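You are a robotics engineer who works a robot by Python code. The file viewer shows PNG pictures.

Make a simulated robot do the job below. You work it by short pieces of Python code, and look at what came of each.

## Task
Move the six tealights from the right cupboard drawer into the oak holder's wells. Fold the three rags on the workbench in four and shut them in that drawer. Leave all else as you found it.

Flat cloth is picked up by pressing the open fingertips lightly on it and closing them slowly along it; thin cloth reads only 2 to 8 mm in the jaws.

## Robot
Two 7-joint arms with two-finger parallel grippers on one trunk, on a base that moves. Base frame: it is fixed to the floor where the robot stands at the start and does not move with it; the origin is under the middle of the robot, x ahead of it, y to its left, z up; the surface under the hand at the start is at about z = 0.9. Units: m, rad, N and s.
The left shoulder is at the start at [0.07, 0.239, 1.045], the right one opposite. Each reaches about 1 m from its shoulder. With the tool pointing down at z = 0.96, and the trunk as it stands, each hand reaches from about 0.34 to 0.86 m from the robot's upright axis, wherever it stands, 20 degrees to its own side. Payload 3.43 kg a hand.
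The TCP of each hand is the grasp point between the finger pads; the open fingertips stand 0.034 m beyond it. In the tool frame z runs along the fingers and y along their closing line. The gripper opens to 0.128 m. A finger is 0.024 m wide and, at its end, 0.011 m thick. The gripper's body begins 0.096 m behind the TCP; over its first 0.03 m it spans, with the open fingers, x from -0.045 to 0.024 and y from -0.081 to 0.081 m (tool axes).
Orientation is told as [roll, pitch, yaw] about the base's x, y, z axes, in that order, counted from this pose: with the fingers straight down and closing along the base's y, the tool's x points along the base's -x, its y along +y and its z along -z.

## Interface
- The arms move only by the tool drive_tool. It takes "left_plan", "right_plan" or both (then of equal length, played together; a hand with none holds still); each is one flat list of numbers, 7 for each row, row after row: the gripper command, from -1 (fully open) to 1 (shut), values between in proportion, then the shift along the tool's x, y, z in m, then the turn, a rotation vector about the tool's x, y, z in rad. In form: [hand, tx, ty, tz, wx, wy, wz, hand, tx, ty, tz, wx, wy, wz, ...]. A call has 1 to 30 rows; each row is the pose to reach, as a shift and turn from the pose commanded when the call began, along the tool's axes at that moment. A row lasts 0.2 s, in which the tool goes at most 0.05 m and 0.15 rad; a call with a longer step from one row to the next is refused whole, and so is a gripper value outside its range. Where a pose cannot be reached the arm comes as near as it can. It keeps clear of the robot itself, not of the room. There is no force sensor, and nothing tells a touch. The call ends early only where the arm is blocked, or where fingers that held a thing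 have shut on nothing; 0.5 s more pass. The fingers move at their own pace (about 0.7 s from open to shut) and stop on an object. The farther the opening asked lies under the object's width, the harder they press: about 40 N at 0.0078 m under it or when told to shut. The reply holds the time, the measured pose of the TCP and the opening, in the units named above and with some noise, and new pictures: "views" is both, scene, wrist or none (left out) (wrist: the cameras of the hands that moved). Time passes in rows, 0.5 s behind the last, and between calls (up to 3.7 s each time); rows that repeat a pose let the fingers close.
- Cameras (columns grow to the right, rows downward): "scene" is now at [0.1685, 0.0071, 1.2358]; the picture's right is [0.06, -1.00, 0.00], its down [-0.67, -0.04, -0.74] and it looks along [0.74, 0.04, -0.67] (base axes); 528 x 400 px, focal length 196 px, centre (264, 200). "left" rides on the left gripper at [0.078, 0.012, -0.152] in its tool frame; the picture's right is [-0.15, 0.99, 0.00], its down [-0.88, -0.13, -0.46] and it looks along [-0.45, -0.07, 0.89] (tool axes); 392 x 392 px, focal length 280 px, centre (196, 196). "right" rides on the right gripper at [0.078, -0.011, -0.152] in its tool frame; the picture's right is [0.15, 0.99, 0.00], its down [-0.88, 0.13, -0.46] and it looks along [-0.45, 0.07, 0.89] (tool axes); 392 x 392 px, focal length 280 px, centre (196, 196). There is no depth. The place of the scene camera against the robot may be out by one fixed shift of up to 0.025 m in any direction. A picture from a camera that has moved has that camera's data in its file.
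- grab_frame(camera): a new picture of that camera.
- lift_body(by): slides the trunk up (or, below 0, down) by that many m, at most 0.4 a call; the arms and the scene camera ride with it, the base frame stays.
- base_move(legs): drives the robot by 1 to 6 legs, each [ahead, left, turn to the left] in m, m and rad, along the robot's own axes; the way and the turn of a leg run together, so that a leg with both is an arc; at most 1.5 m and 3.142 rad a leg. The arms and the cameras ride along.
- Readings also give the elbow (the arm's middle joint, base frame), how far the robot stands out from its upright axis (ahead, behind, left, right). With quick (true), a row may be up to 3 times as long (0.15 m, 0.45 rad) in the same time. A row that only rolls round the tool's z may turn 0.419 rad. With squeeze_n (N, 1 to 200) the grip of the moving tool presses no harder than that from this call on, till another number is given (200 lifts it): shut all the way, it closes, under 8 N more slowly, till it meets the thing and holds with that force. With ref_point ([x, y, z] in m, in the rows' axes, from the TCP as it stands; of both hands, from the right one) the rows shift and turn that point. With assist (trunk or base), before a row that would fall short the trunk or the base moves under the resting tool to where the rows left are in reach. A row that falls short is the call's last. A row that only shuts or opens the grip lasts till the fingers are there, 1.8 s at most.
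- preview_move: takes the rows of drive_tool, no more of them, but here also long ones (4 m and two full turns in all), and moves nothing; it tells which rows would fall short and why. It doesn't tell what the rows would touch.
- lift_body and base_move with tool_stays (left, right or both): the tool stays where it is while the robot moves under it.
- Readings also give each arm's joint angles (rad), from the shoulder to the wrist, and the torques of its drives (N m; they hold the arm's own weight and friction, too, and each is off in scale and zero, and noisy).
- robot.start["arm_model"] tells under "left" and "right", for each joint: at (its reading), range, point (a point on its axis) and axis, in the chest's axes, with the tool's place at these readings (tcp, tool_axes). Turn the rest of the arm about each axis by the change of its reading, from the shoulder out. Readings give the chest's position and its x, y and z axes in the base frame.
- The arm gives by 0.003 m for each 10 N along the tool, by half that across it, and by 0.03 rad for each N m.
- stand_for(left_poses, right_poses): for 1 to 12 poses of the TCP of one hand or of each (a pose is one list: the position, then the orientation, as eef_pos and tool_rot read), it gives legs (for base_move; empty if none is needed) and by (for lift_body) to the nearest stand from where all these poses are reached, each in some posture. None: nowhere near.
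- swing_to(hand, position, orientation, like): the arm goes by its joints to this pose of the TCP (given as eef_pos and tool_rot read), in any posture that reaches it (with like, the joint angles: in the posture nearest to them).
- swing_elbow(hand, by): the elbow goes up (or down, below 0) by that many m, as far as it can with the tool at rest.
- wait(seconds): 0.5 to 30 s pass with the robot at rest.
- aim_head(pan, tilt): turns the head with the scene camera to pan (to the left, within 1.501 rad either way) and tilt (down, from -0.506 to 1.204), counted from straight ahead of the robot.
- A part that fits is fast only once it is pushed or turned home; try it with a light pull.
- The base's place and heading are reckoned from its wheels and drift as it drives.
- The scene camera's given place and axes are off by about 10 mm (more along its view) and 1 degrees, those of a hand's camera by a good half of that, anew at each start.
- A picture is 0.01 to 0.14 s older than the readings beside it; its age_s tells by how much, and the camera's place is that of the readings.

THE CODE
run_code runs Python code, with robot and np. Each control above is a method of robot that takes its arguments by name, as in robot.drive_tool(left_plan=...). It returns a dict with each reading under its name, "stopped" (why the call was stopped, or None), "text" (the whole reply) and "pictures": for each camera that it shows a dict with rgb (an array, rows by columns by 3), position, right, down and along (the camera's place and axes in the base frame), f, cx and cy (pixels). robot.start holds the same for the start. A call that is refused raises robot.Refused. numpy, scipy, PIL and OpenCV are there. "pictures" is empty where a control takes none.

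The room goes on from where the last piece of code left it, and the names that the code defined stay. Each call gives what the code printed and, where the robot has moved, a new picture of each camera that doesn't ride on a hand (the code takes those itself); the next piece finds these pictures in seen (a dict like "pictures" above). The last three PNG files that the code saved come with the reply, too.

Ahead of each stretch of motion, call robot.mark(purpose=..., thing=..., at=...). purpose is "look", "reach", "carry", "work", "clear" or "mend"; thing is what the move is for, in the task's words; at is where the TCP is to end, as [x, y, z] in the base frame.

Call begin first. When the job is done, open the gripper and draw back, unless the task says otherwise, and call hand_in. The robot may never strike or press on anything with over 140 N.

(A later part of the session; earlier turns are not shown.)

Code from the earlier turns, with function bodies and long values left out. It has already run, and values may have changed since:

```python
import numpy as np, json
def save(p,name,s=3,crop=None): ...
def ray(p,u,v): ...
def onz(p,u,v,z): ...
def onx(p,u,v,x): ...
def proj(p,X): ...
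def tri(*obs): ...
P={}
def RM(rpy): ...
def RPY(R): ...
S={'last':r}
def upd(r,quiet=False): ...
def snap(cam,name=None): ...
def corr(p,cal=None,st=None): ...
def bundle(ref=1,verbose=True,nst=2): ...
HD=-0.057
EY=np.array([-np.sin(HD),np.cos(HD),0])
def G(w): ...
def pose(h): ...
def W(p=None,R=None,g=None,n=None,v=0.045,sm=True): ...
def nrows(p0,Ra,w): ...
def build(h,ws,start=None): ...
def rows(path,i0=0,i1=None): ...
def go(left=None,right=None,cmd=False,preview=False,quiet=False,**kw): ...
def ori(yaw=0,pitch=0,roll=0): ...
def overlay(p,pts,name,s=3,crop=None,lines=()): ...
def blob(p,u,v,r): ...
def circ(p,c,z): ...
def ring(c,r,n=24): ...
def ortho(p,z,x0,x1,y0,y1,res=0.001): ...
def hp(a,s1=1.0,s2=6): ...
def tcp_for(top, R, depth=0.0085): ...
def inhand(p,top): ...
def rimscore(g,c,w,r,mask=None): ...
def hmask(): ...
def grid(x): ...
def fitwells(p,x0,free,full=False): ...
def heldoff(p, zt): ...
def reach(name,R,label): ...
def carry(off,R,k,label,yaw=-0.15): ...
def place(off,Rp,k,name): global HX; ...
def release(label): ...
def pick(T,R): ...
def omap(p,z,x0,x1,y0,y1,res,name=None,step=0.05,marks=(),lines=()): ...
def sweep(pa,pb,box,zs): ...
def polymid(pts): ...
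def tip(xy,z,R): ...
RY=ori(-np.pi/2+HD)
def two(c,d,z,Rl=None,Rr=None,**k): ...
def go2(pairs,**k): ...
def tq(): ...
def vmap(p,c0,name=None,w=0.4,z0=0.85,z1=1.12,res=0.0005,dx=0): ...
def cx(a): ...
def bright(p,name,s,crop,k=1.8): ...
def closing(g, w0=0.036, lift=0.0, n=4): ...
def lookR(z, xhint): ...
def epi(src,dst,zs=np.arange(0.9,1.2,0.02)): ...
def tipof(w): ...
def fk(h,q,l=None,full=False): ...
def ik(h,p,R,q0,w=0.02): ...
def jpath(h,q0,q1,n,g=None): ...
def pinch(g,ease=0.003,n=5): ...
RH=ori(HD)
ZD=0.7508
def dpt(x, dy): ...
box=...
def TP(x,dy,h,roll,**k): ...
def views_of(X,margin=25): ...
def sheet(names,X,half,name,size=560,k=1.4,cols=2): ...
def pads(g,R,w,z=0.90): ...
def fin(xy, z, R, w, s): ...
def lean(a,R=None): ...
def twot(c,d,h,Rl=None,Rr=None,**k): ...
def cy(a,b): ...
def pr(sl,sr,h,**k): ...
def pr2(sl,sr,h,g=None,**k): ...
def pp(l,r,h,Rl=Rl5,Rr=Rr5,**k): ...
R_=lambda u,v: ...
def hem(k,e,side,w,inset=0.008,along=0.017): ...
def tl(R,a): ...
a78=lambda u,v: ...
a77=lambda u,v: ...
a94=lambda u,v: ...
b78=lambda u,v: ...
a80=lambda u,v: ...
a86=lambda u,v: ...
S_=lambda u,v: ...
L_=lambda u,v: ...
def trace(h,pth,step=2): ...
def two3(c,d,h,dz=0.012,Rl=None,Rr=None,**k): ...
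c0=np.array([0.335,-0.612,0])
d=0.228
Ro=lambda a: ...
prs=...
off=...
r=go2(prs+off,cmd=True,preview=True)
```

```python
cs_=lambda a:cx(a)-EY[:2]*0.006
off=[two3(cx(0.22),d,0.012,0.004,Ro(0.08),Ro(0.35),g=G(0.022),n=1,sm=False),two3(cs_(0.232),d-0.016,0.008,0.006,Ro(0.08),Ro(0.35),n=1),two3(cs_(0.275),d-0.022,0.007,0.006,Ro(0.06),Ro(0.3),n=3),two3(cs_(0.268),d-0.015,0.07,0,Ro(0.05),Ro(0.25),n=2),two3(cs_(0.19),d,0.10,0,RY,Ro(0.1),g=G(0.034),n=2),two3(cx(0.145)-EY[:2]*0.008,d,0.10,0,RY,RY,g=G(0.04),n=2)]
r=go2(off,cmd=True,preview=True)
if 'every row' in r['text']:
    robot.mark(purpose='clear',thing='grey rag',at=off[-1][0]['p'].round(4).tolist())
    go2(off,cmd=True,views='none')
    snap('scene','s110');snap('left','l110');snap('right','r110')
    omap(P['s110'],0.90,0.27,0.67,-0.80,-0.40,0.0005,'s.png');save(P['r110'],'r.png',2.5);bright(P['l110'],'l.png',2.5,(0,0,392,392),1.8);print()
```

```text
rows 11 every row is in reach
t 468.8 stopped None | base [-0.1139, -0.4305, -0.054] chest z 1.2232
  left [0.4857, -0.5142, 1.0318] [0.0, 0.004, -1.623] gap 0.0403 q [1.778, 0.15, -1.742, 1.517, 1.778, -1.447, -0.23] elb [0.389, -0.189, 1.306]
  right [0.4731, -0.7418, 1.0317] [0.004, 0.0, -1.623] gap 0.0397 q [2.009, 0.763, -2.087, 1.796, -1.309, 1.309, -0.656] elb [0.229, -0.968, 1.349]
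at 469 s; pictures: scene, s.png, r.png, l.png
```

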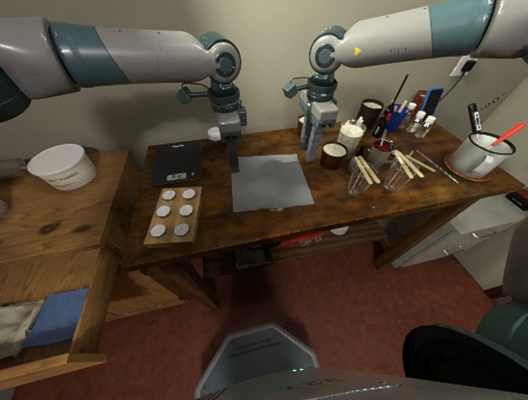

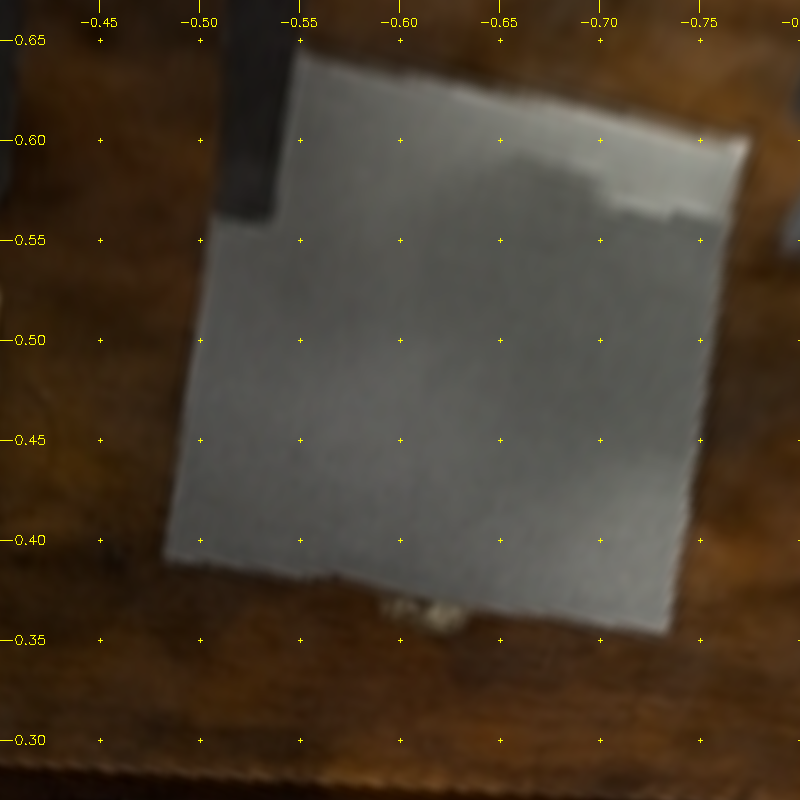

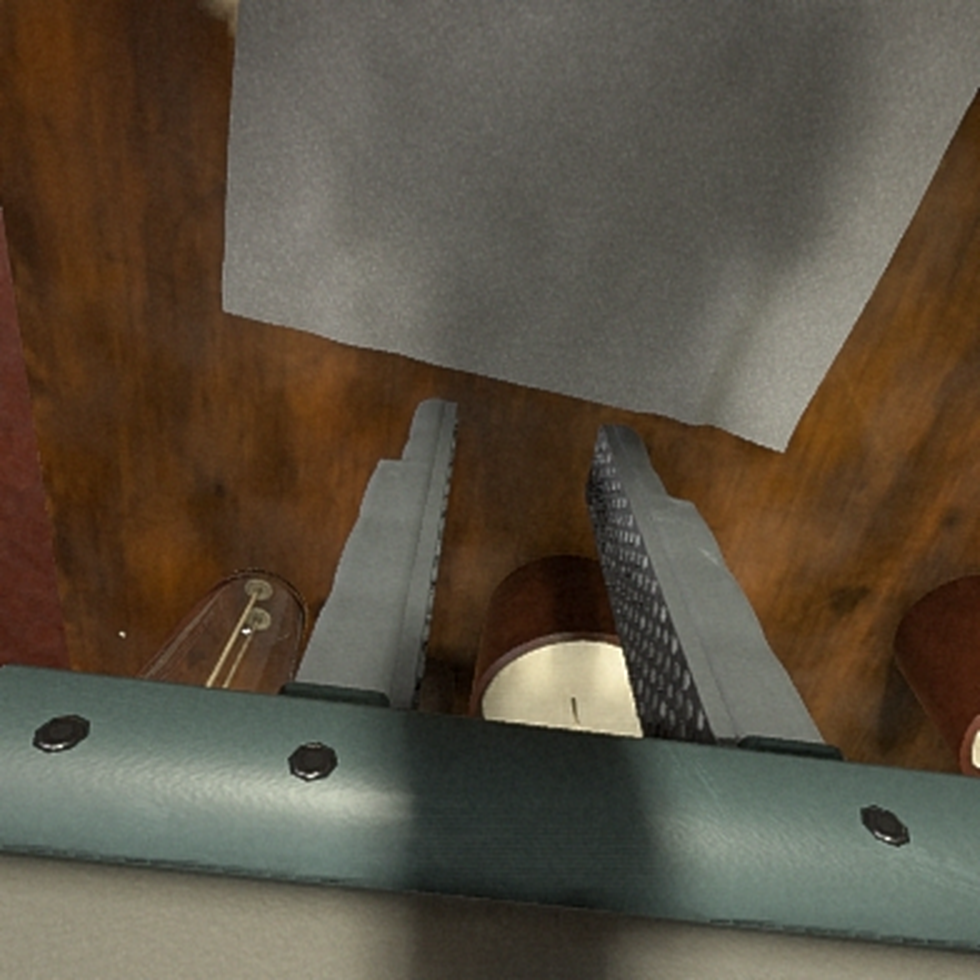

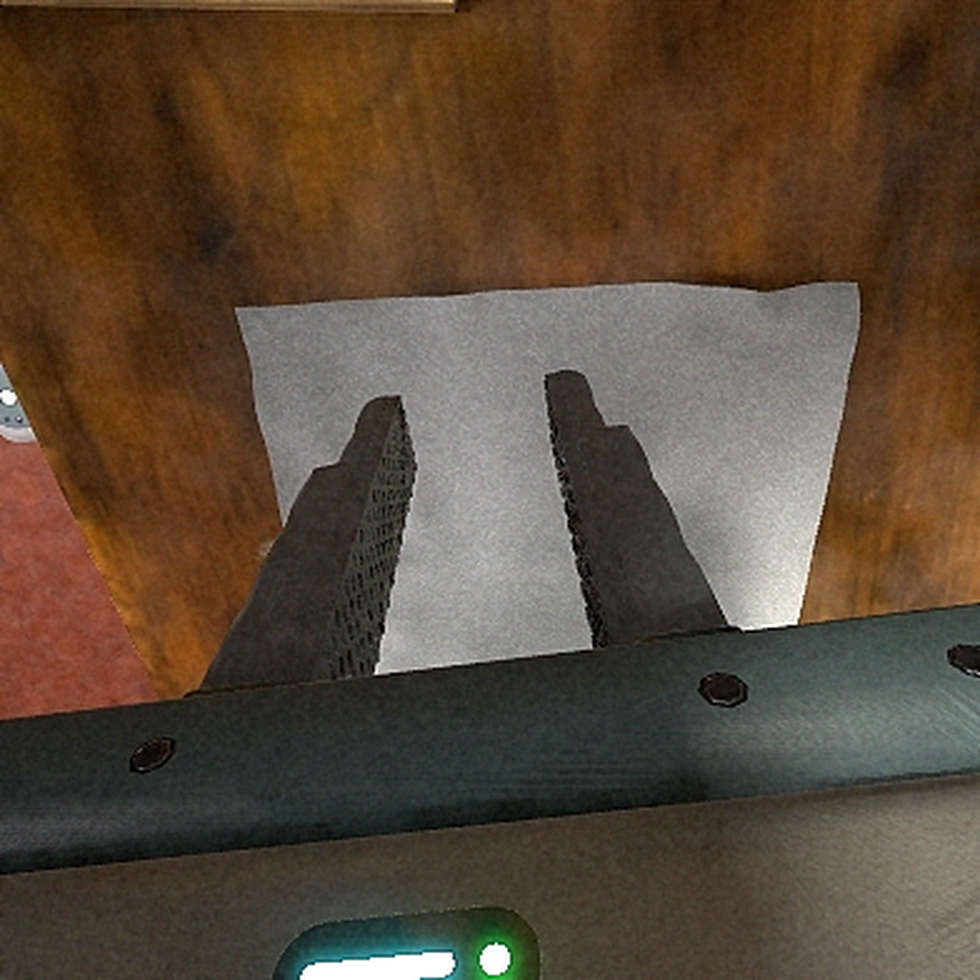

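```python
cr=corr(P['r110']);cl=corr(P['l110'])
Ln=onz(cl,235/2.5,308/2.5,0.901);Lf=onz(cl,858/2.5,283/2.5,0.904);Lm=onz(cl,560/2.5,287/2.5,0.90)
Rn=onz(cr,223/2.5,311/2.5,0.901);Rf=onz(cr,783/2.5,452/2.5,0.906);Rm=onz(cr,510/2.5,382/2.5,0.90)
print(Ln,Lf,Lm,Rn,Rf,Rm,np.linalg.norm(Ln-Lf),np.linalg.norm(Rn-Rf))
def midon(n,f,m):
    u=(f-n)[:2];u/=np.linalg.norm(u);c=(n+f)[:2]/2+u*0.001;return m[:2]+u*((c-m[:2])@u)
ml,mr=midon(Ln,Lf,Lm),midon(Rn,Rf,Rm)
v=(ml-mr)/np.linalg.norm(ml-mr);hd=np.arctan2(v[1],v[0])-np.pi/2;Rm_=ori(-np.pi/2+hd)
cl_,cr_=ml-v*0.015,mr+v*0.015;dsep=np.linalg.norm(cl_-cr_);print(ml,mr,hd,dsep)
gl,gr=tip(cl_,0.8983,Rm_),tip(cr_,0.8983,Rm_)
assert 0.20<dsep<0.235
robot.mark(purpose='reach',thing='grey rag, middles of the side edges',at=gl.round(4).tolist())
go(left=[W(gl+[0,0,0.014],Rm_,n=3),W(gl,n=2,sm=False)]+pinch(gl,0.001,5),right=[W(gr+[0,0,0.014],Rm_,n=3),W(gr,n=2,sm=False)]+pinch(gr,0.001,5),cmd=True,views='none')
l=S['last'];c0=np.array([0.52,-0.625,0])
if min(l['left_finger_gap'],l['right_finger_gap'])>0.001:
    cm=(cl_+cr_)/2
    prs=[pp(cl_,cr_,0.04,Rm_,Rm_,n=2),twot((cm+cx(0))/2,dsep,0.105,RY,RY,n=3),twot(cx(0),dsep+0.001,0.135,RY,RY,n=2)]
    robot.mark(purpose='work',thing='grey rag, first fold',at=prs[-1][0]['p'].round(4).tolist())
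    go2(prs,cmd=True,views='none')
snap('right','r111');snap('left','l111');snap('scene','s111')
save(P['r111'],'r.png',2);bright(P['l111'],'l.png',2,(0,0,392,392),1.8);vmap(P['s111'],c0,'s.png',w=0.4,z0=0.85,z1=1.12);print()
```

```text
[ 0.3907 -0.483   0.901 ] [ 0.6358 -0.5219  0.904 ] [ 0.5205 -0.501   0.9   ] [ 0.356  -0.7327  0.901 ] [ 0.5928 -0.7701  0.906 ] [ 0.4733 -0.7518  0.9   ] 0.2481475971876894 0.23978423115509317
[ 0.5147 -0.5001] [ 0.4753 -0.7521] -0.1549005652864539 0.22508484844059948
t 472.8 stopped None | base [-0.1138, -0.4306, -0.054] chest z 1.2236
  left [0.5122, -0.5148, 0.9357] [0.004, 0.002, -1.728] gap 0.0022 q [1.635, 0.12, -1.81, 1.412, 1.665, -1.351, -0.396] elb [0.397, -0.202, 1.244]
  right [0.4775, -0.7375, 0.9354] [0.004, 0.0, -1.723] gap 0.0022 q [1.861, 0.73, -2.145, 1.777, -1.431, 1.161, -0.517] elb [0.253, -0.959, 1.304]
t 474.7 stopped None | base [-0.1139, -0.4306, -0.054] chest z 1.2241
  left [0.5253, -0.5125, 1.0668] [0.0, 0.002, -1.627] gap 0.0022 q [1.796, 0.124, -1.703, 1.351, 1.806, -1.518, -0.365] elb [0.387, -0.2, 1.316]
  right [0.5126, -0.7374, 1.0674] [-0.002, 0.0, -1.625] gap 0.0022 q [2.026, 0.688, -2.065, 1.63, -1.232, 1.367, -0.75] elb [0.246, -0.943, 1.364]
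at 475 s; pictures: scene, r.png, l.png, s.png
```

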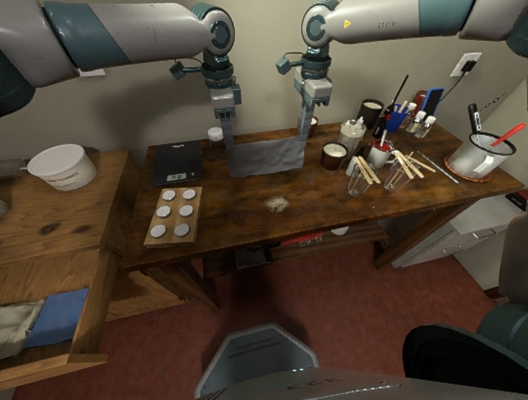

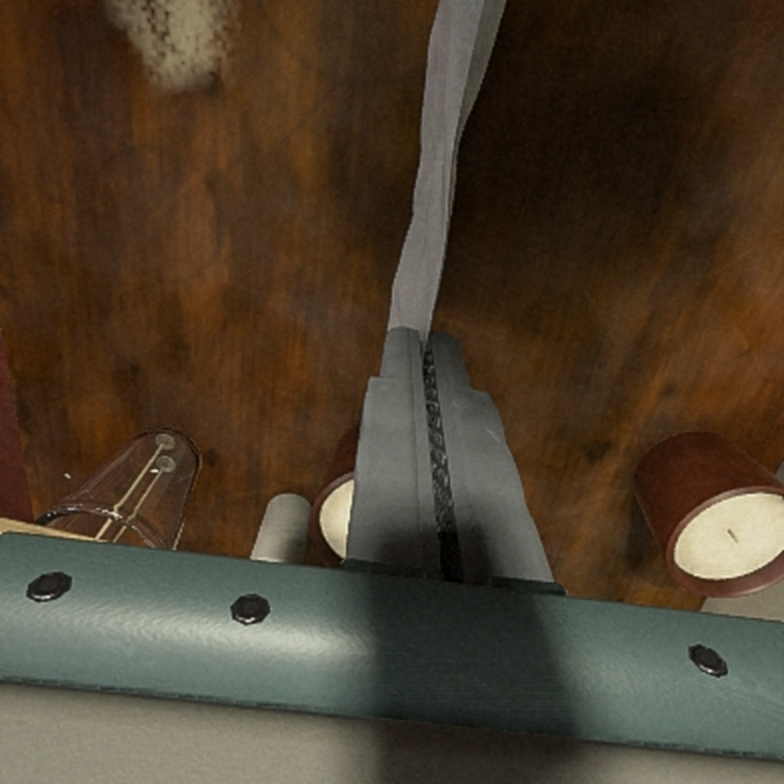

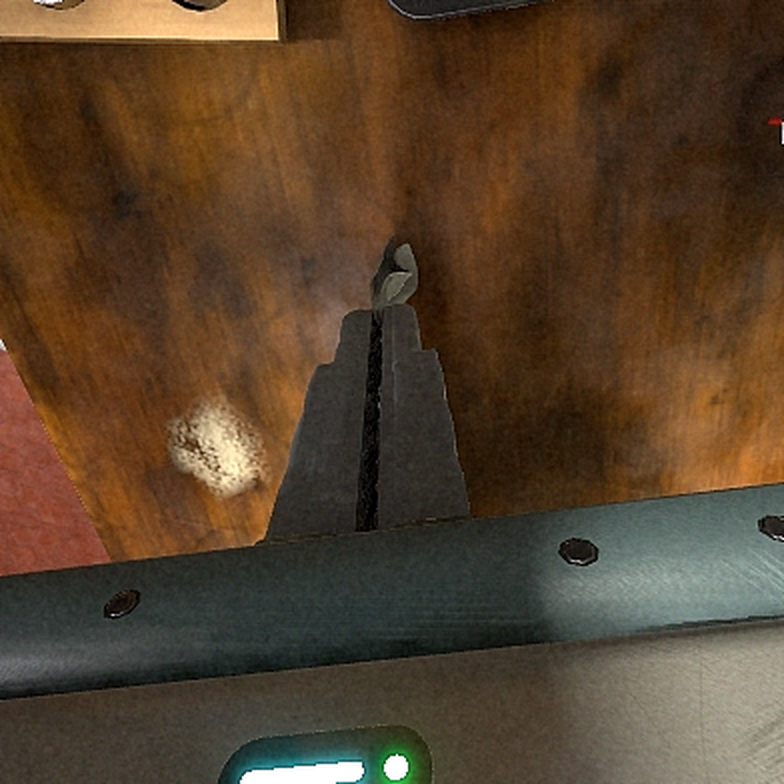

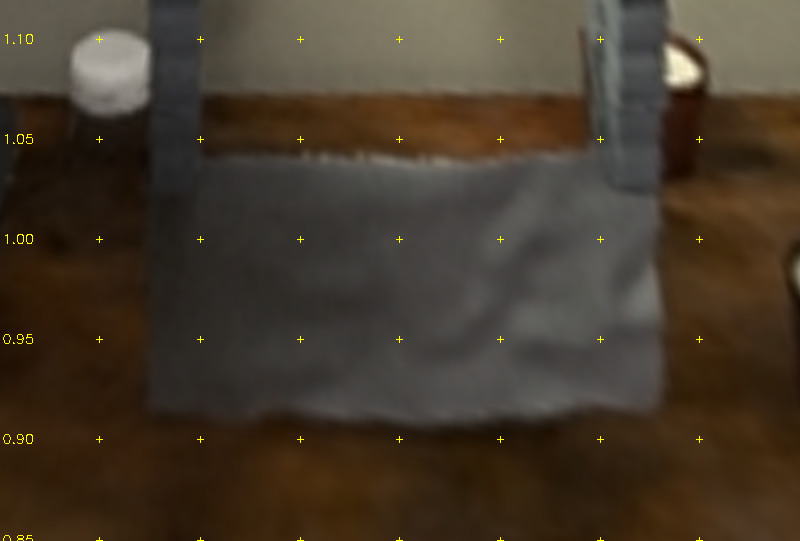

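```python
d=dsep+0.001
prs=[twot(cx(-0.012),d,0.108,RY,RY,n=2),twot(cx(-0.05),d,0.083,RY,RY,n=2),twot(cx(-0.115),d,0.028,RY,RY,n=4),twot(cx(-0.132),d,0.011,RY,RY,n=2,sm=False)]
go2(prs,cmd=True,views='none',quiet=True)
prs=[twot(cx(-0.132),d,0.011,RY,RY,g=G(0.026),n=1,sm=False),twot(cx(-0.137),d+0.002,0.04,RY,RY,n=1),twot(cx(-0.11),d+0.006,0.085,RY,RY,n=2)]
robot.mark(purpose='clear',thing='grey rag',at=prs[-1][0]['p'].round(4).tolist())
go2(prs,cmd=True,views='none')
snap('right','r112');snap('left','l112');snap('scene','s112')
save(P['r112'],'r.png',2.5);bright(P['l112'],'l.png',2.5,(0,0,392,392),1.8);omap(P['s112'],0.90,0.27,0.65,-0.80,-0.40,0.0005,'s.png');print()
```

```text
t 480.9 stopped None | base [-0.1138, -0.4305, -0.054] chest z 1.2239
  left [0.4165, -0.503, 1.0167] [-0.002, 0.004, -1.627] gap 0.0262 q [1.784, 0.197, -1.754, 1.77, 1.749, -1.396, -0.033] elb [0.388, -0.169, 1.309]
  right [0.4035, -0.7352, 1.0161] [-0.003, 0.002, -1.627] gap 0.0262 q [2.049, 0.843, -2.131, 2.037, -1.368, 1.265, -0.497] elb [0.202, -0.992, 1.35]
at 481 s; pictures: scene, r.png, l.png, s.png
```

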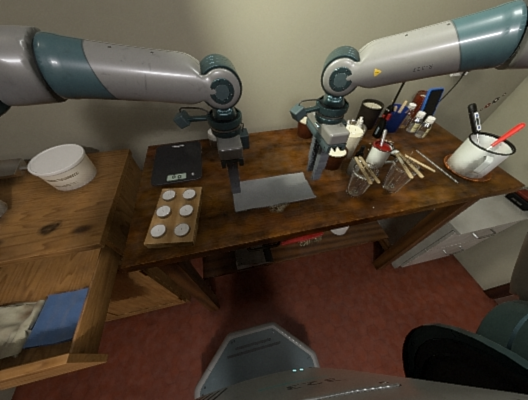

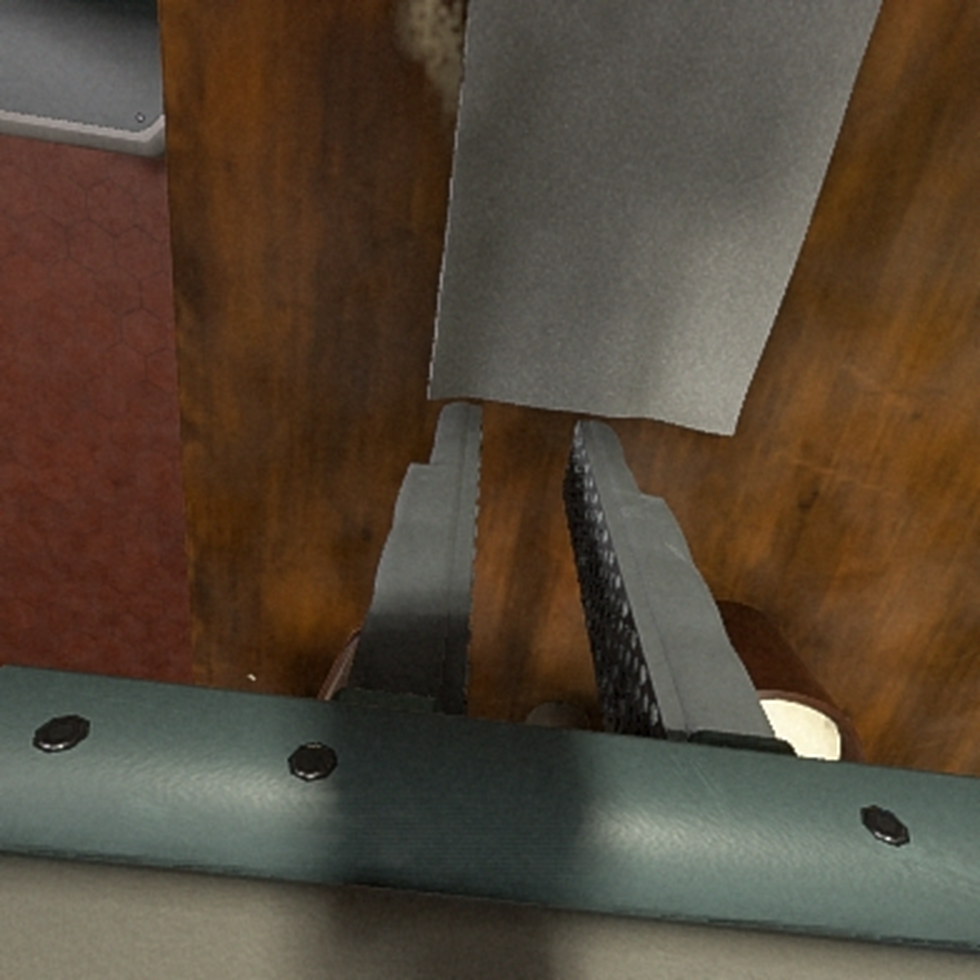

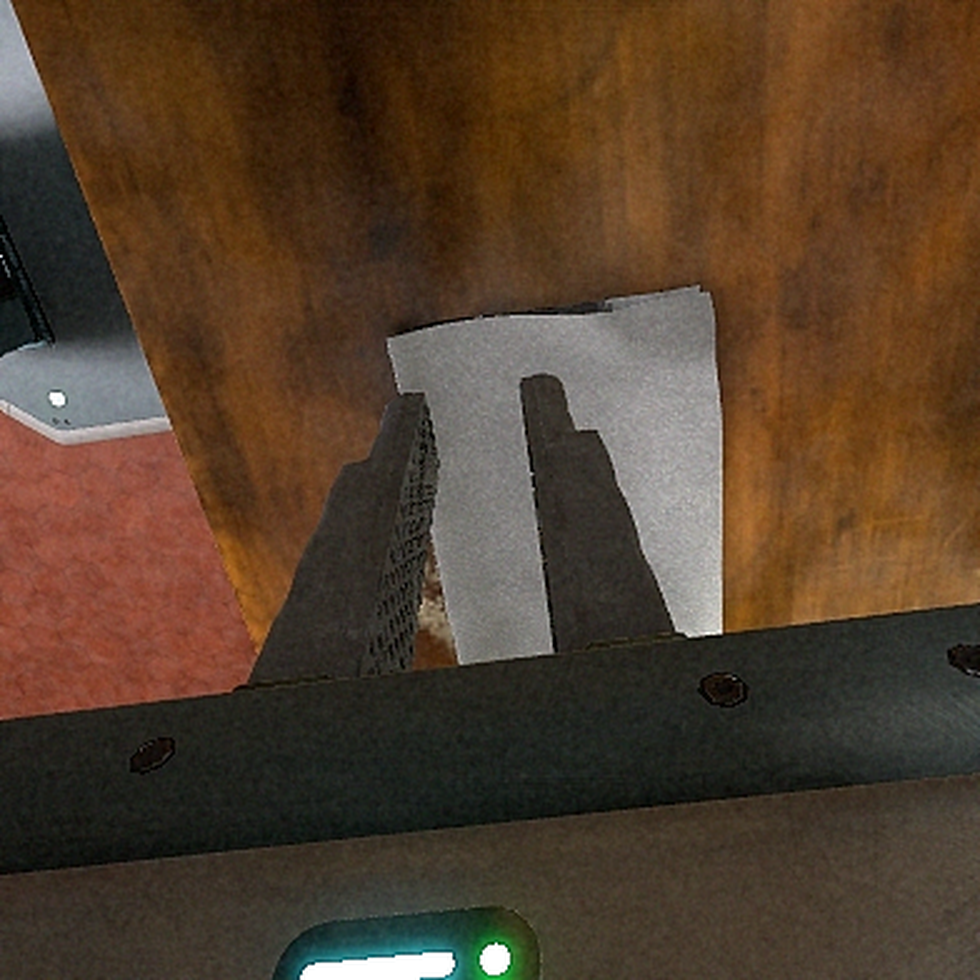

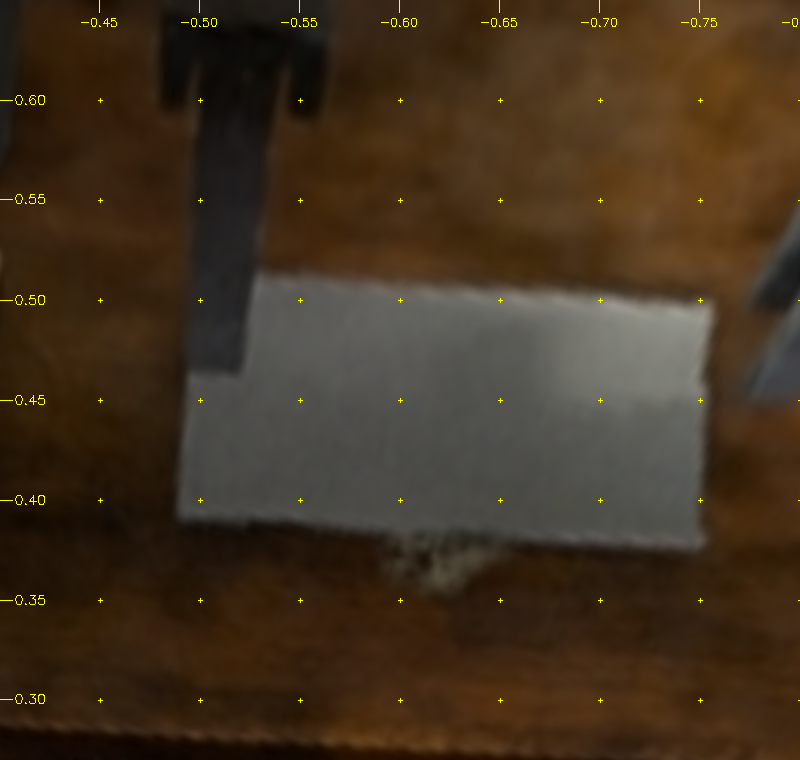

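```python
cr=corr(P['r112']);cl=corr(P['l112'])
A=onz(cl,387/2.5,339/2.5,0.905);B=onz(cl,705/2.5,290/2.5,0.902);D=onz(cr,428/2.5,398/2.5,0.905);E=onz(cr,734/2.5,435/2.5,0.904)
print(A,B,D,E)
m0,m1=(A+D)/2,(B+E)/2;hd=(np.arctan2(*(A-D)[:2][::-1])+np.arctan2(*(B-E)[:2][::-1]))/2-np.pi/2
cm=(m0+(m1-m0)*0.47)[:2];print(m0,m1,hd,cm)
R2=ori(hd);g2=tip(cm,0.8987,R2)
L=[W((0.425,-0.53,1.02),ori(-1.15),g=G(0.04)),W(g2+[0,0,0.05],R2,g=G(0.066)),W(g2+[0,0,0.008],R2,n=2),W(g2,R2,n=1,sm=False)]+pinch(g2,0.0015,7)
Rr=[W((0.40,-0.775,1.09),RY,g=G(0.07),n=3),W((0.38,-0.82,1.15),ori(-1.1),g=-1,n=4)]
r=go(left=L,right=Rr,cmd=True,preview=True)
if 'every row' in r['text']:
    robot.mark(purpose='work',thing='grey rag, second fold',at=g2.round(4).tolist())
    go(left=L,right=Rr,cmd=True,views='none')
    snap('left','l113')
    if 0.003<S['last']['left_finger_gap']<0.0058: go(left=[W(g2+[0,0,0.045],n=3)],cmd=True,views='none')
    snap('scene','s114');snap('left','l114')
    bright(P['l113'],'l0.png',2,(0,0,392,392),1.8);bright(P['s114'],'s.png',8,(225,145,335,225),1.5);bright(P['l114'],'l.png',2,(0,0,392,392),1.8);print()
```

```text
[ 0.3814 -0.4916  0.905 ] [ 0.5033 -0.4984  0.902 ] [ 0.3705 -0.7479  0.905 ] [ 0.4939 -0.7525  0.904 ]
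[ 0.376  -0.6197  0.905 ] [ 0.4986 -0.6254  0.903 ] -0.03962004291370236 [ 0.4336 -0.6224]
rows 23 every row is in reach
t 492.2 stopped None | base [-0.1139, -0.4305, -0.054] chest z 1.2242
  left [0.4329, -0.6226, 0.9361] [0.002, -0.002, -0.035] gap 0.0038 q [1.716, -0.115, -1.909, 1.41, 1.775, -1.248, 1.491] elb [0.381, -0.301, 1.275]
  right [0.38, -0.8202, 1.1497] [-0.002, 0.0, -1.1] gap 0.128 q [2.251, 1.028, -2.011, 1.96, -1.204, 1.593, -1.239] elb [0.12, -1.038, 1.369]
t 493.3 stopped None | base [-0.1138, -0.4306, -0.054] chest z 1.2241
  left [0.4333, -0.6226, 0.9769] [0.005, -0.004, -0.037] gap 0.0038 q [1.775, -0.106, -1.871, 1.421, 1.822, -1.292, 1.482] elb [0.378, -0.297, 1.301]
  right [0.3804, -0.8204, 1.1496] [-0.002, 0.002, -1.1] gap 0.128 q [2.253, 1.028, -2.009, 1.96, -1.204, 1.595, -1.237] elb [0.12, -1.038, 1.369]
at 493 s; pictures: scene, l0.png, s.png, l.png
```

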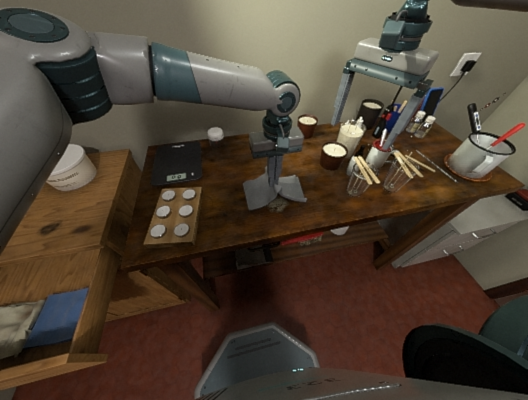

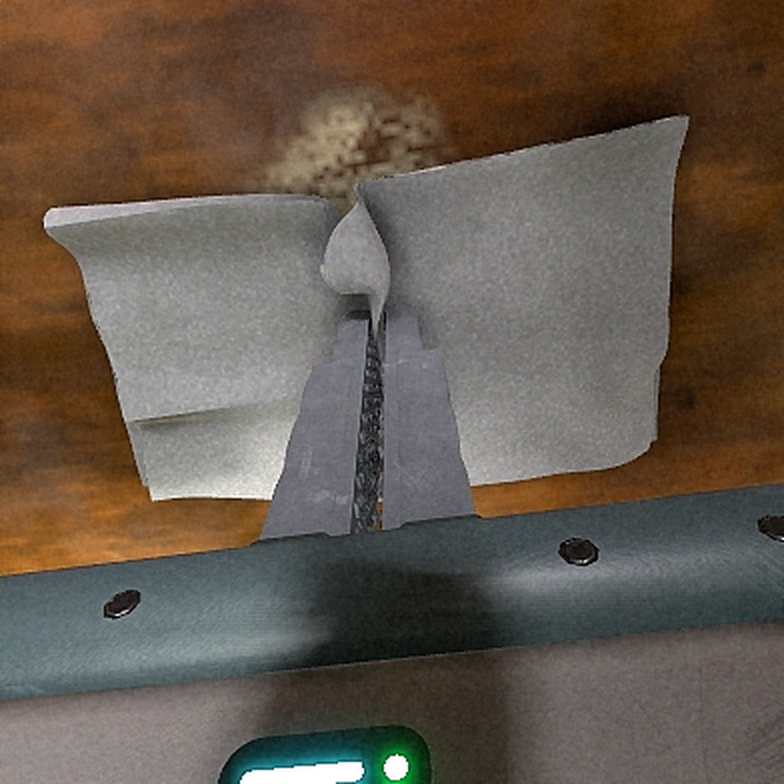

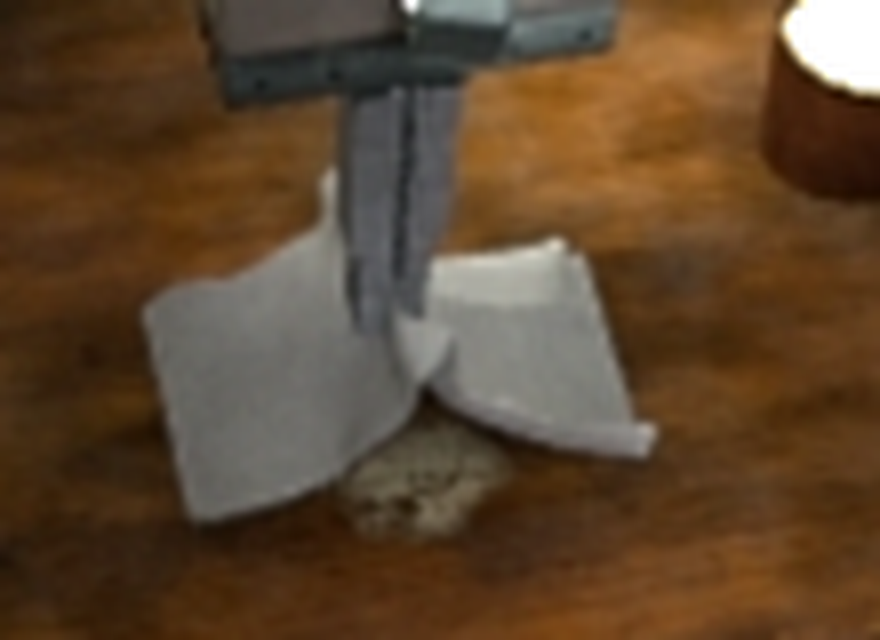

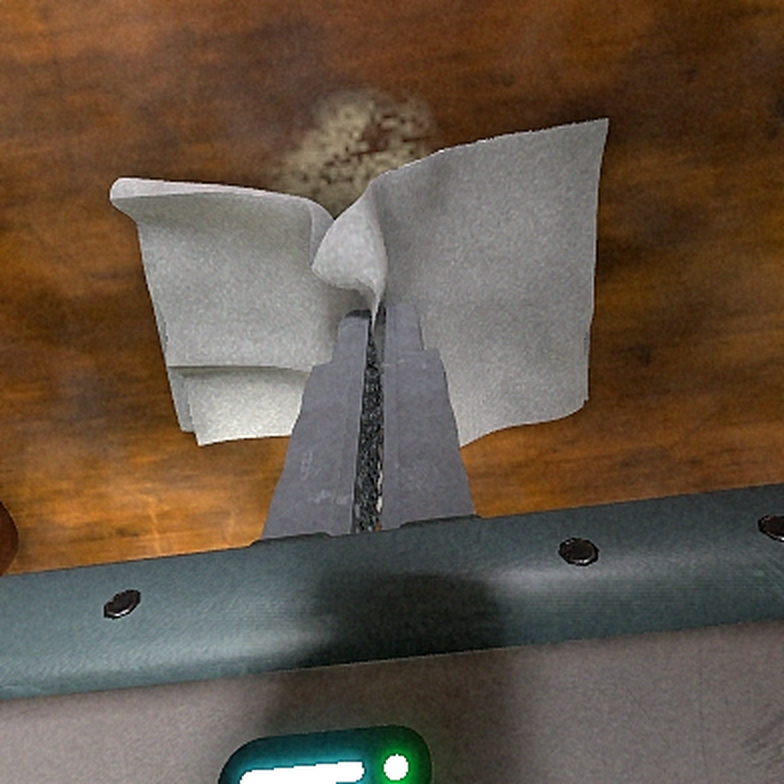

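```python
a,b=corr(P['l113']),corr(P['l114'])
for n_,p,q in(('low R',(146,486),(180,431)),('top R',(152,500),(198,446)),('low L',(657,440),(588,402)),('top L',(625,466),(575,412)),('closed L',(688,116),(608,119)),('closed R',(44,217),(110,188))):
    print(n_,onz(a,p[0]/2,p[1]/2,0.902).round(4),onz(b,q[0]/2,q[1]/2,0.902).round(4))
bright(P['l114'],'a.png',4.2,(45,50,315,270),1.8);bright(P['l113'],'b.png',3.2,(15,50,355,270),1.8);print()
```

```text
low R [ 0.4793 -0.7314  0.902 ] [ 0.4781 -0.7304  0.902 ]
top R [ 0.4866 -0.7317  0.902 ] [ 0.4878 -0.7248  0.902 ]
low L [ 0.4954 -0.5234  0.902 ] [ 0.4985 -0.5382  0.902 ]
top L [ 0.5059 -0.5359  0.902 ] [ 0.5029 -0.5443  0.902 ]
closed L [ 0.3784 -0.5184  0.902 ] [ 0.3793 -0.5284  0.902 ]
closed R [ 0.371 -0.723  0.902] [ 0.3687 -0.7181  0.902 ]
at 493 s; pictures: a.png, b.png
```

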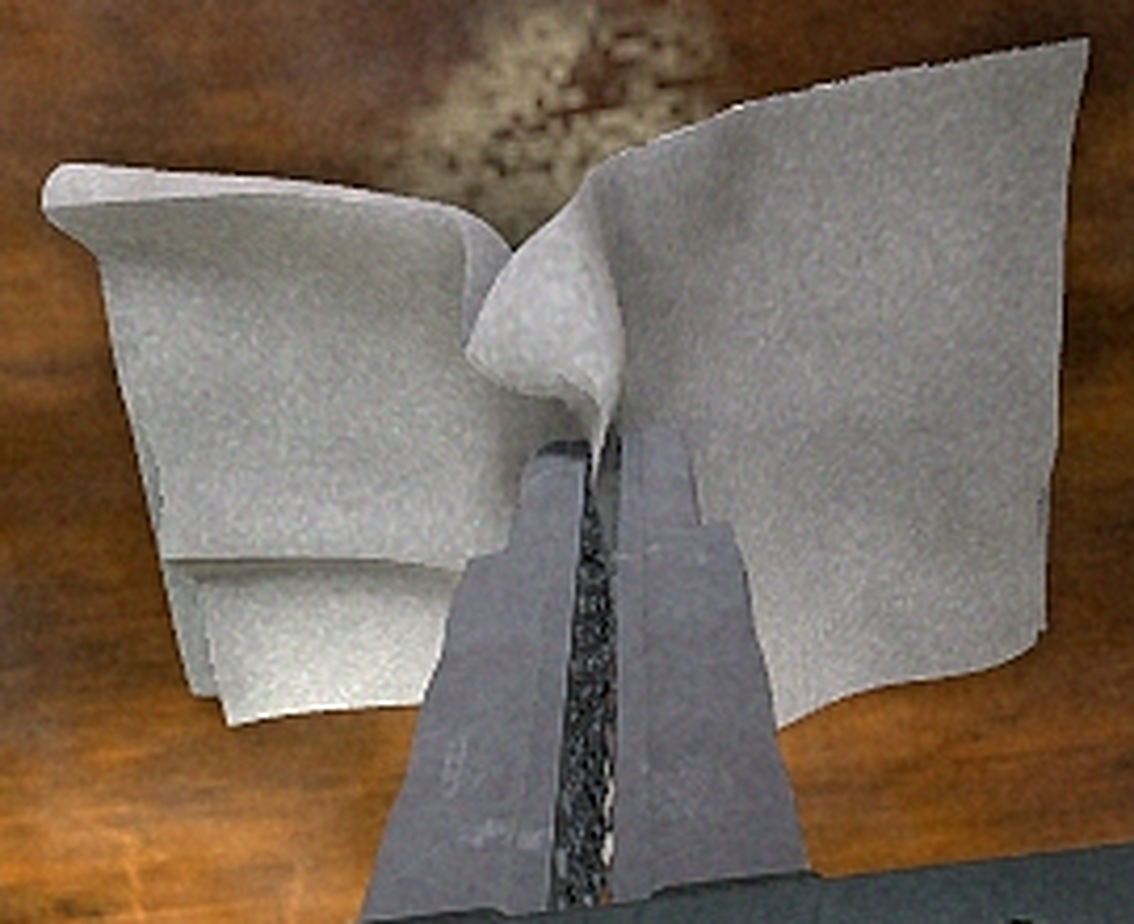

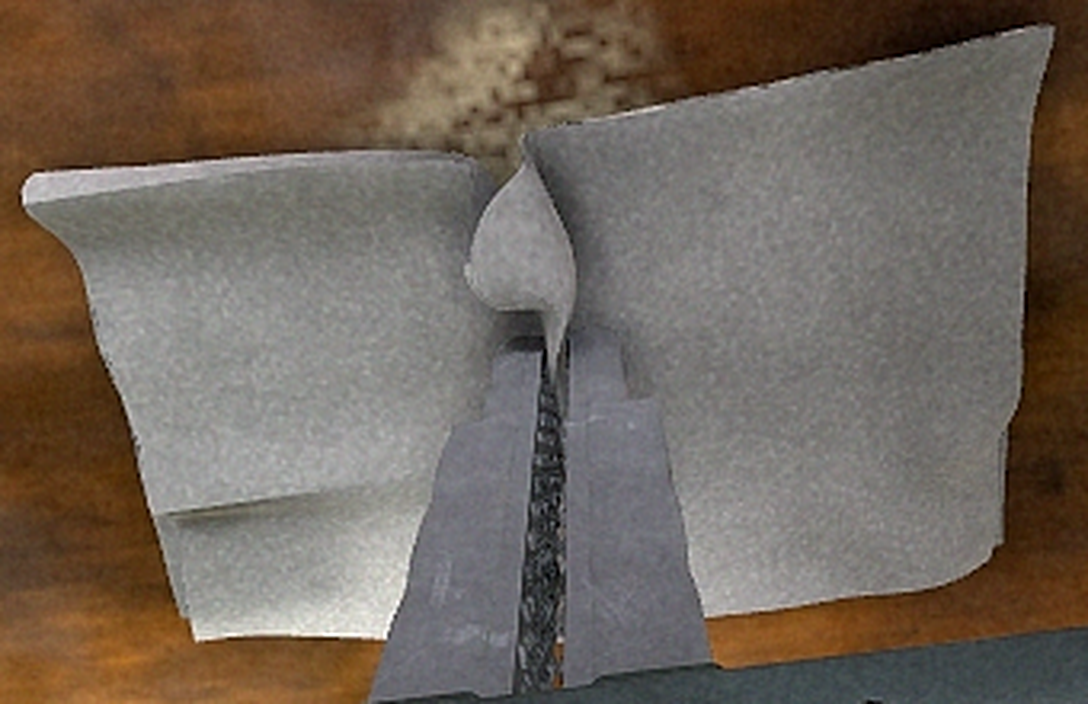

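```python
X=0.277;HB=0.011
p_in=tip(dpt(X,-0.141),ZD+HB+0.135,RH)
L=[W((0.432,-0.617,1.05),n=2),W((0.41,-0.56,1.10),RH)]
L2=[W((0.335,-0.28,1.10)),W(p_in+[0.012,-0.02,0.12]),W(p_in+[0,0,0.06],n=2),W(p_in,n=3,sm=False)]
r=go(left=L+L2,cmd=True,preview=True)
if 'every row' in r['text']:
    robot.mark(purpose='carry',thing='grey rag, to the drawer',at=tip(dpt(X,-0.04),ZD+0.033,ori(HD,0,-0.55)).round(4).tolist())
    go(left=L,cmd=True,views='none')
    snap('scene','s115');snap('left','l115')
    bright(P['l115'],'l.png',2.5,(0,0,392,392),1.8);bright(P['s115'],'s.png',7,(200,110,320,230),1.6);print()
```

```text
rows 22 every row is in reach
t 494.7 stopped None | base [-0.1139, -0.4305, -0.054] chest z 1.2238
  left [0.4093, -0.561, 1.1] [0.003, 0.0, -0.056] gap 0.0038 q [1.958, 0.063, -1.751, 1.621, 1.95, -1.408, 1.492] elb [0.366, -0.225, 1.381]
  right [0.3804, -0.8208, 1.1493] [-0.002, 0.002, -1.101] gap 0.128 q [2.253, 1.03, -2.009, 1.958, -1.204, 1.595, -1.241] elb [0.12, -1.038, 1.368]
at 495 s; pictures: scene, l.png, s.png
```

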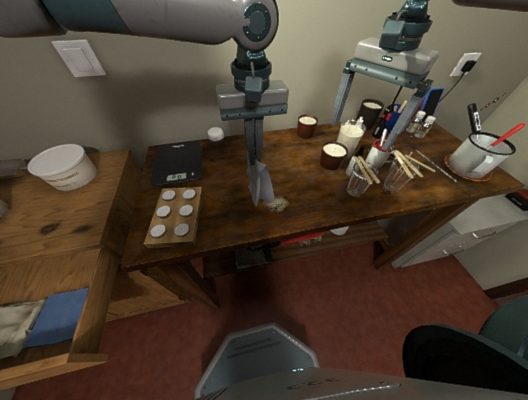

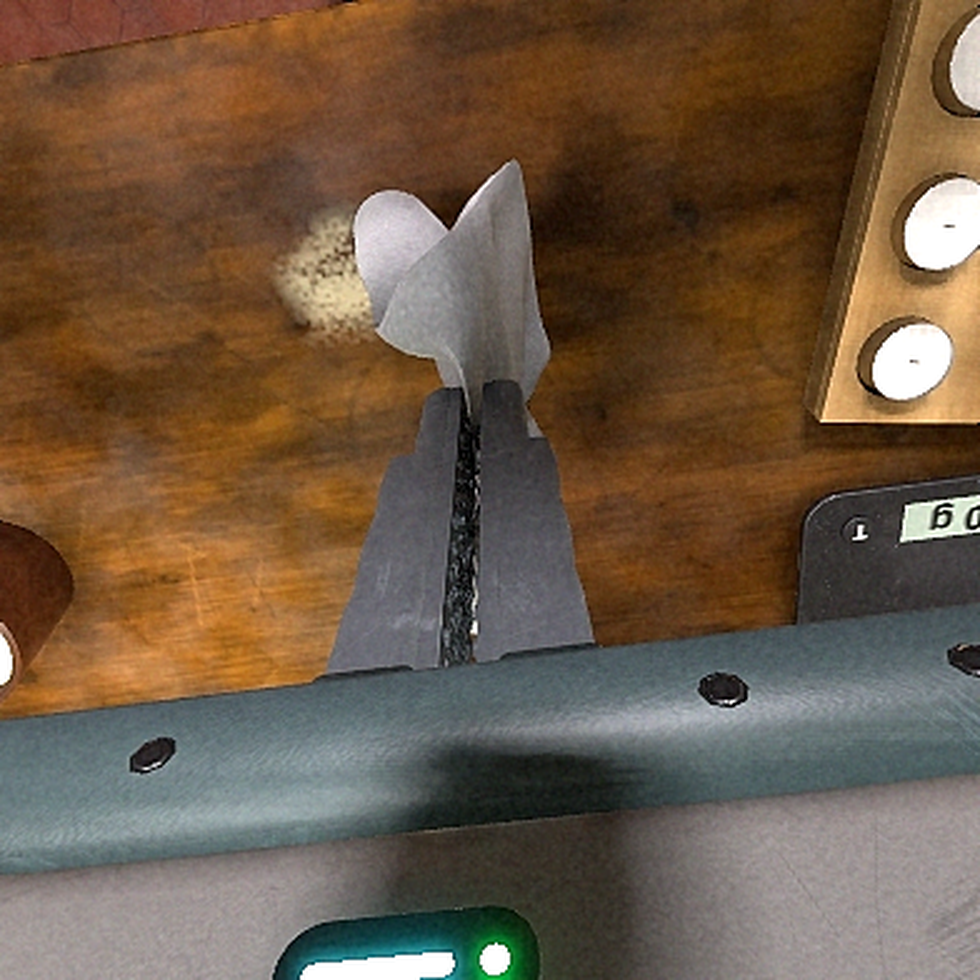

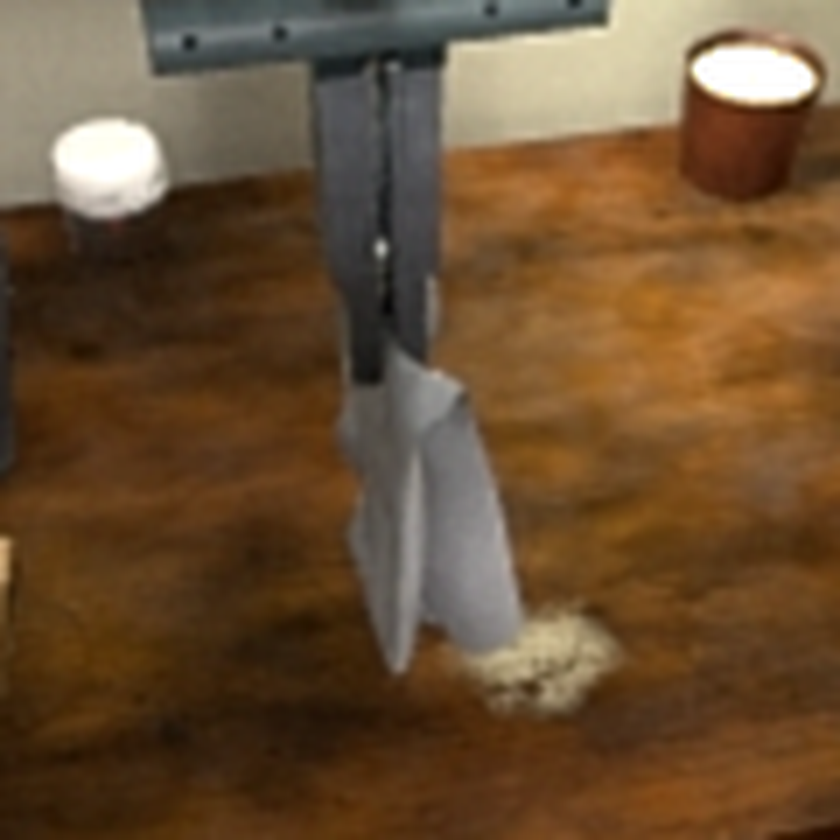

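```python
Y0=-0.129
p_in=tip(dpt(X,Y0),ZD+HB+0.135,RH)
L2=[W((0.335,-0.28,1.10)),W(p_in+[0.012,-0.015,0.12]),W(p_in+[0,0,0.06],n=2),W(p_in,n=3,sm=False)]
lay=[TP(X,Y0-0.002,HB+0.102,-0.08,n=2),TP(X,Y0+0.022,HB+0.078,-0.25,n=2),TP(X,Y0+0.075,HB+0.036,-0.5,n=4),TP(X,Y0+0.094,HB+0.025,-0.5,n=2,sm=False)]
r=go(left=L2+lay,cmd=True,preview=True)
if 'every row' in r['text']:
    go(left=L2,cmd=True,views='none',quiet=True)
    snap('left','l116')
    go(left=lay,cmd=True,views='none')
    snap('scene','s117');snap('left','l117')
    overlay(P['l116'],[np.r_[dpt(X,Y0),ZD]],'l0.png',2,lines=[box]);bright(P['l117'],'l.png',2.5,(0,0,392,300),1.9);bright(P['s117'],'s.png',6,(0,230,140,380),1.8);print()
```

```text
rows 28 every row is in reach
t 503.7 stopped None | base [-0.1139, -0.4305, -0.054] chest z 1.2229
  left [0.2757, 0.088, 0.8183] [-0.496, -0.002, -0.056] gap 0.0038 q [1.66, 1.635, -2.211, 1.765, 2.028, -1.021, -0.143] elb [-0.008, 0.231, 1.204]
  right [0.3805, -0.8184, 1.15] [-0.002, 0.0, -1.1] gap 0.128 q [2.251, 1.028, -2.011, 1.953, -1.204, 1.595, -1.244] elb [0.121, -1.038, 1.368]
at 504 s; pictures: scene, l0.png, l.png, s.png
```

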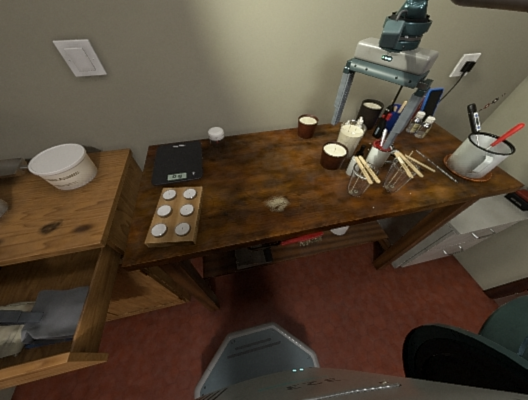

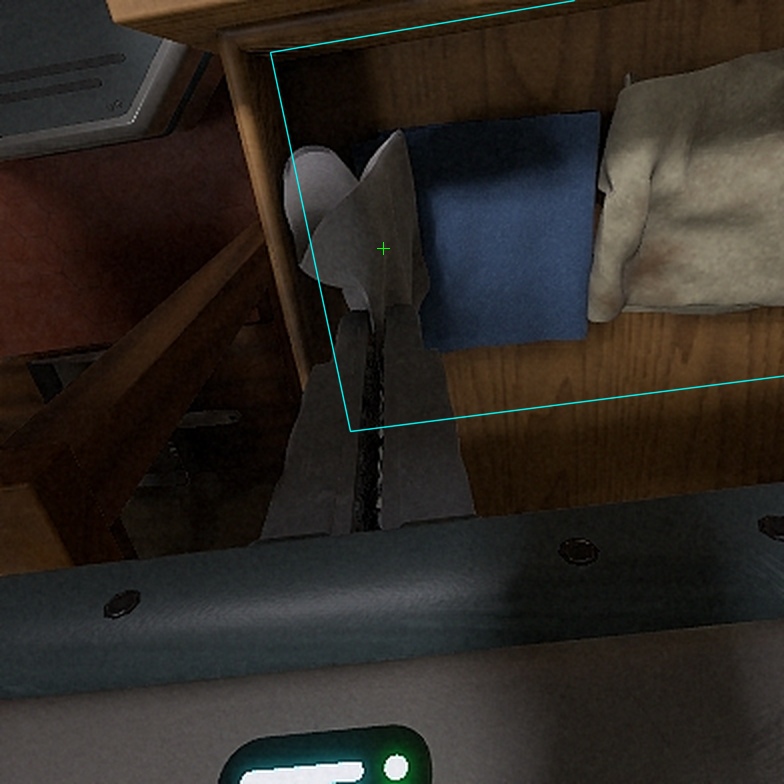

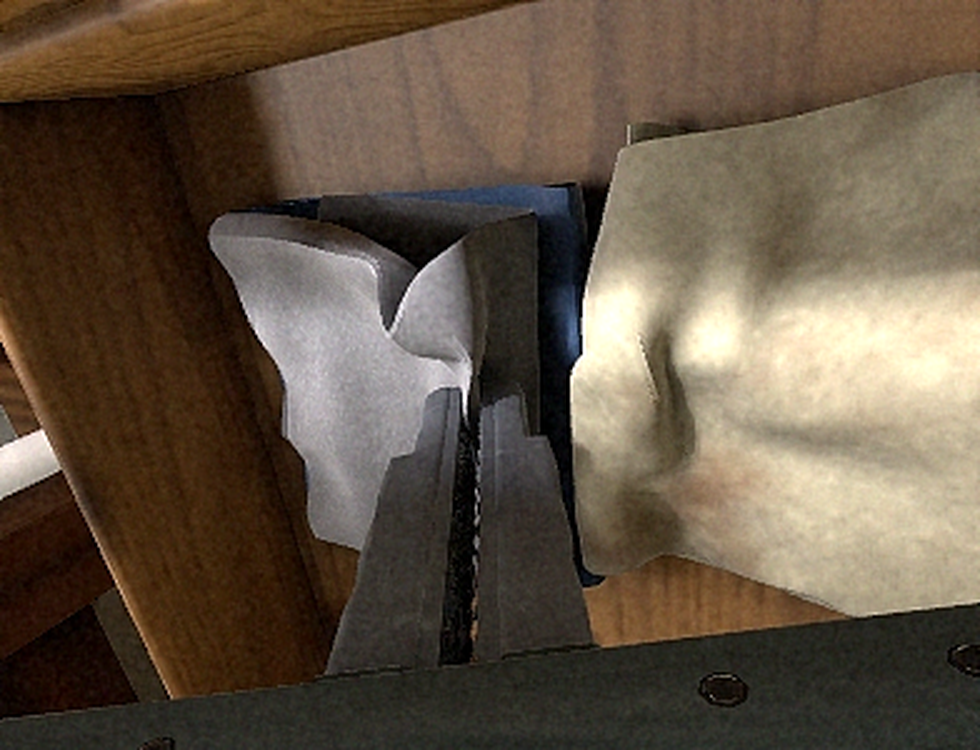

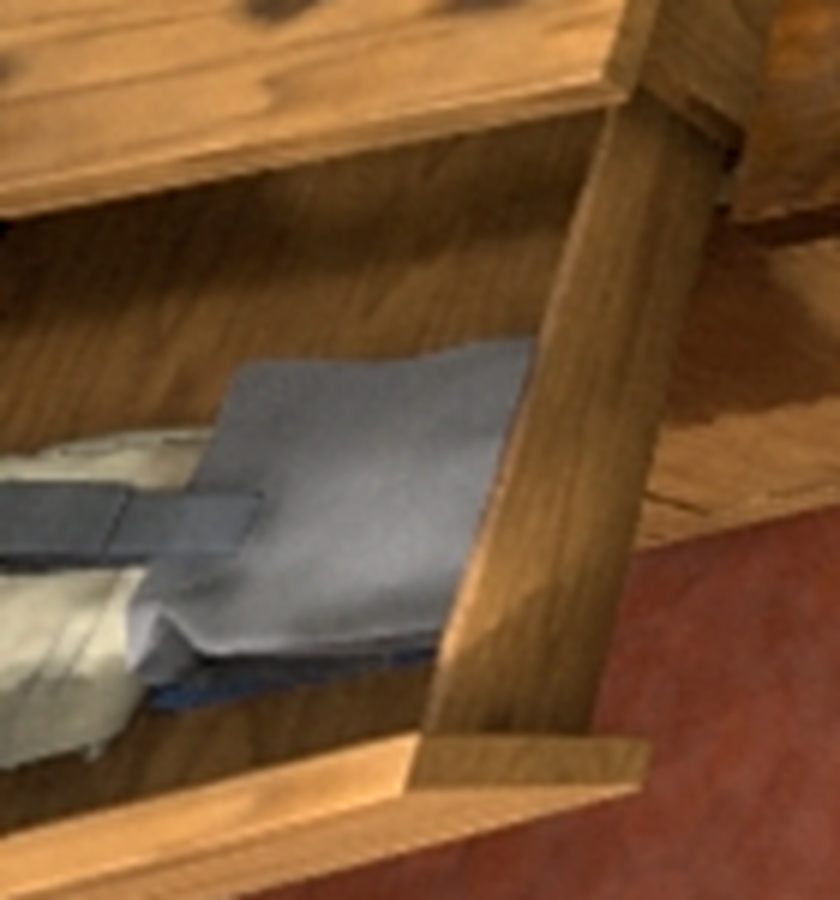

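```python
Y1=Y0+0.104
off=[TP(X,Y1,HB+0.026,-0.5,n=2,sm=False),TP(X,Y1,HB+0.03,-0.5,g=G(0.02),n=1,sm=False),TP(X,Y1+0.035,HB+0.055,-0.5,n=3),TP(X,Y1+0.035,0.115,-0.35,n=2),TP(X+0.003,-0.01,0.18,-0.1,n=3)]
robot.mark(purpose='clear',thing='grey rag',at=off[-1]['p'].round(4).tolist())
go(left=off,cmd=True,views='none')
snap('left','l118');snap('scene','s118')
bright(P['l118'],'l.png',3,(20,0,380,260),1.9);bright(P['s118'],'s.png',6,(0,230,140,380),1.8)
omap(P['l118'],ZD+0.015,0.14,0.42,-0.08,0.30,0.0005,'m.png');print()
```

```text
t 506.3 stopped None | base [-0.1139, -0.4306, -0.054] chest z 1.2229
  left [0.2794, 0.0991, 0.9669] [-0.094, -0.007, -0.052] gap 0.0198 q [1.731, 1.731, -1.766, 2.101, 1.614, -1.508, 0.374] elb [-0.043, 0.232, 1.211]
  right [0.3806, -0.8188, 1.1498] [-0.003, 0.0, -1.1] gap 0.128 q [2.25, 1.028, -2.011, 1.953, -1.204, 1.595, -1.244] elb [0.121, -1.038, 1.368]
at 506 s; pictures: scene, l.png, s.png, m.png
```

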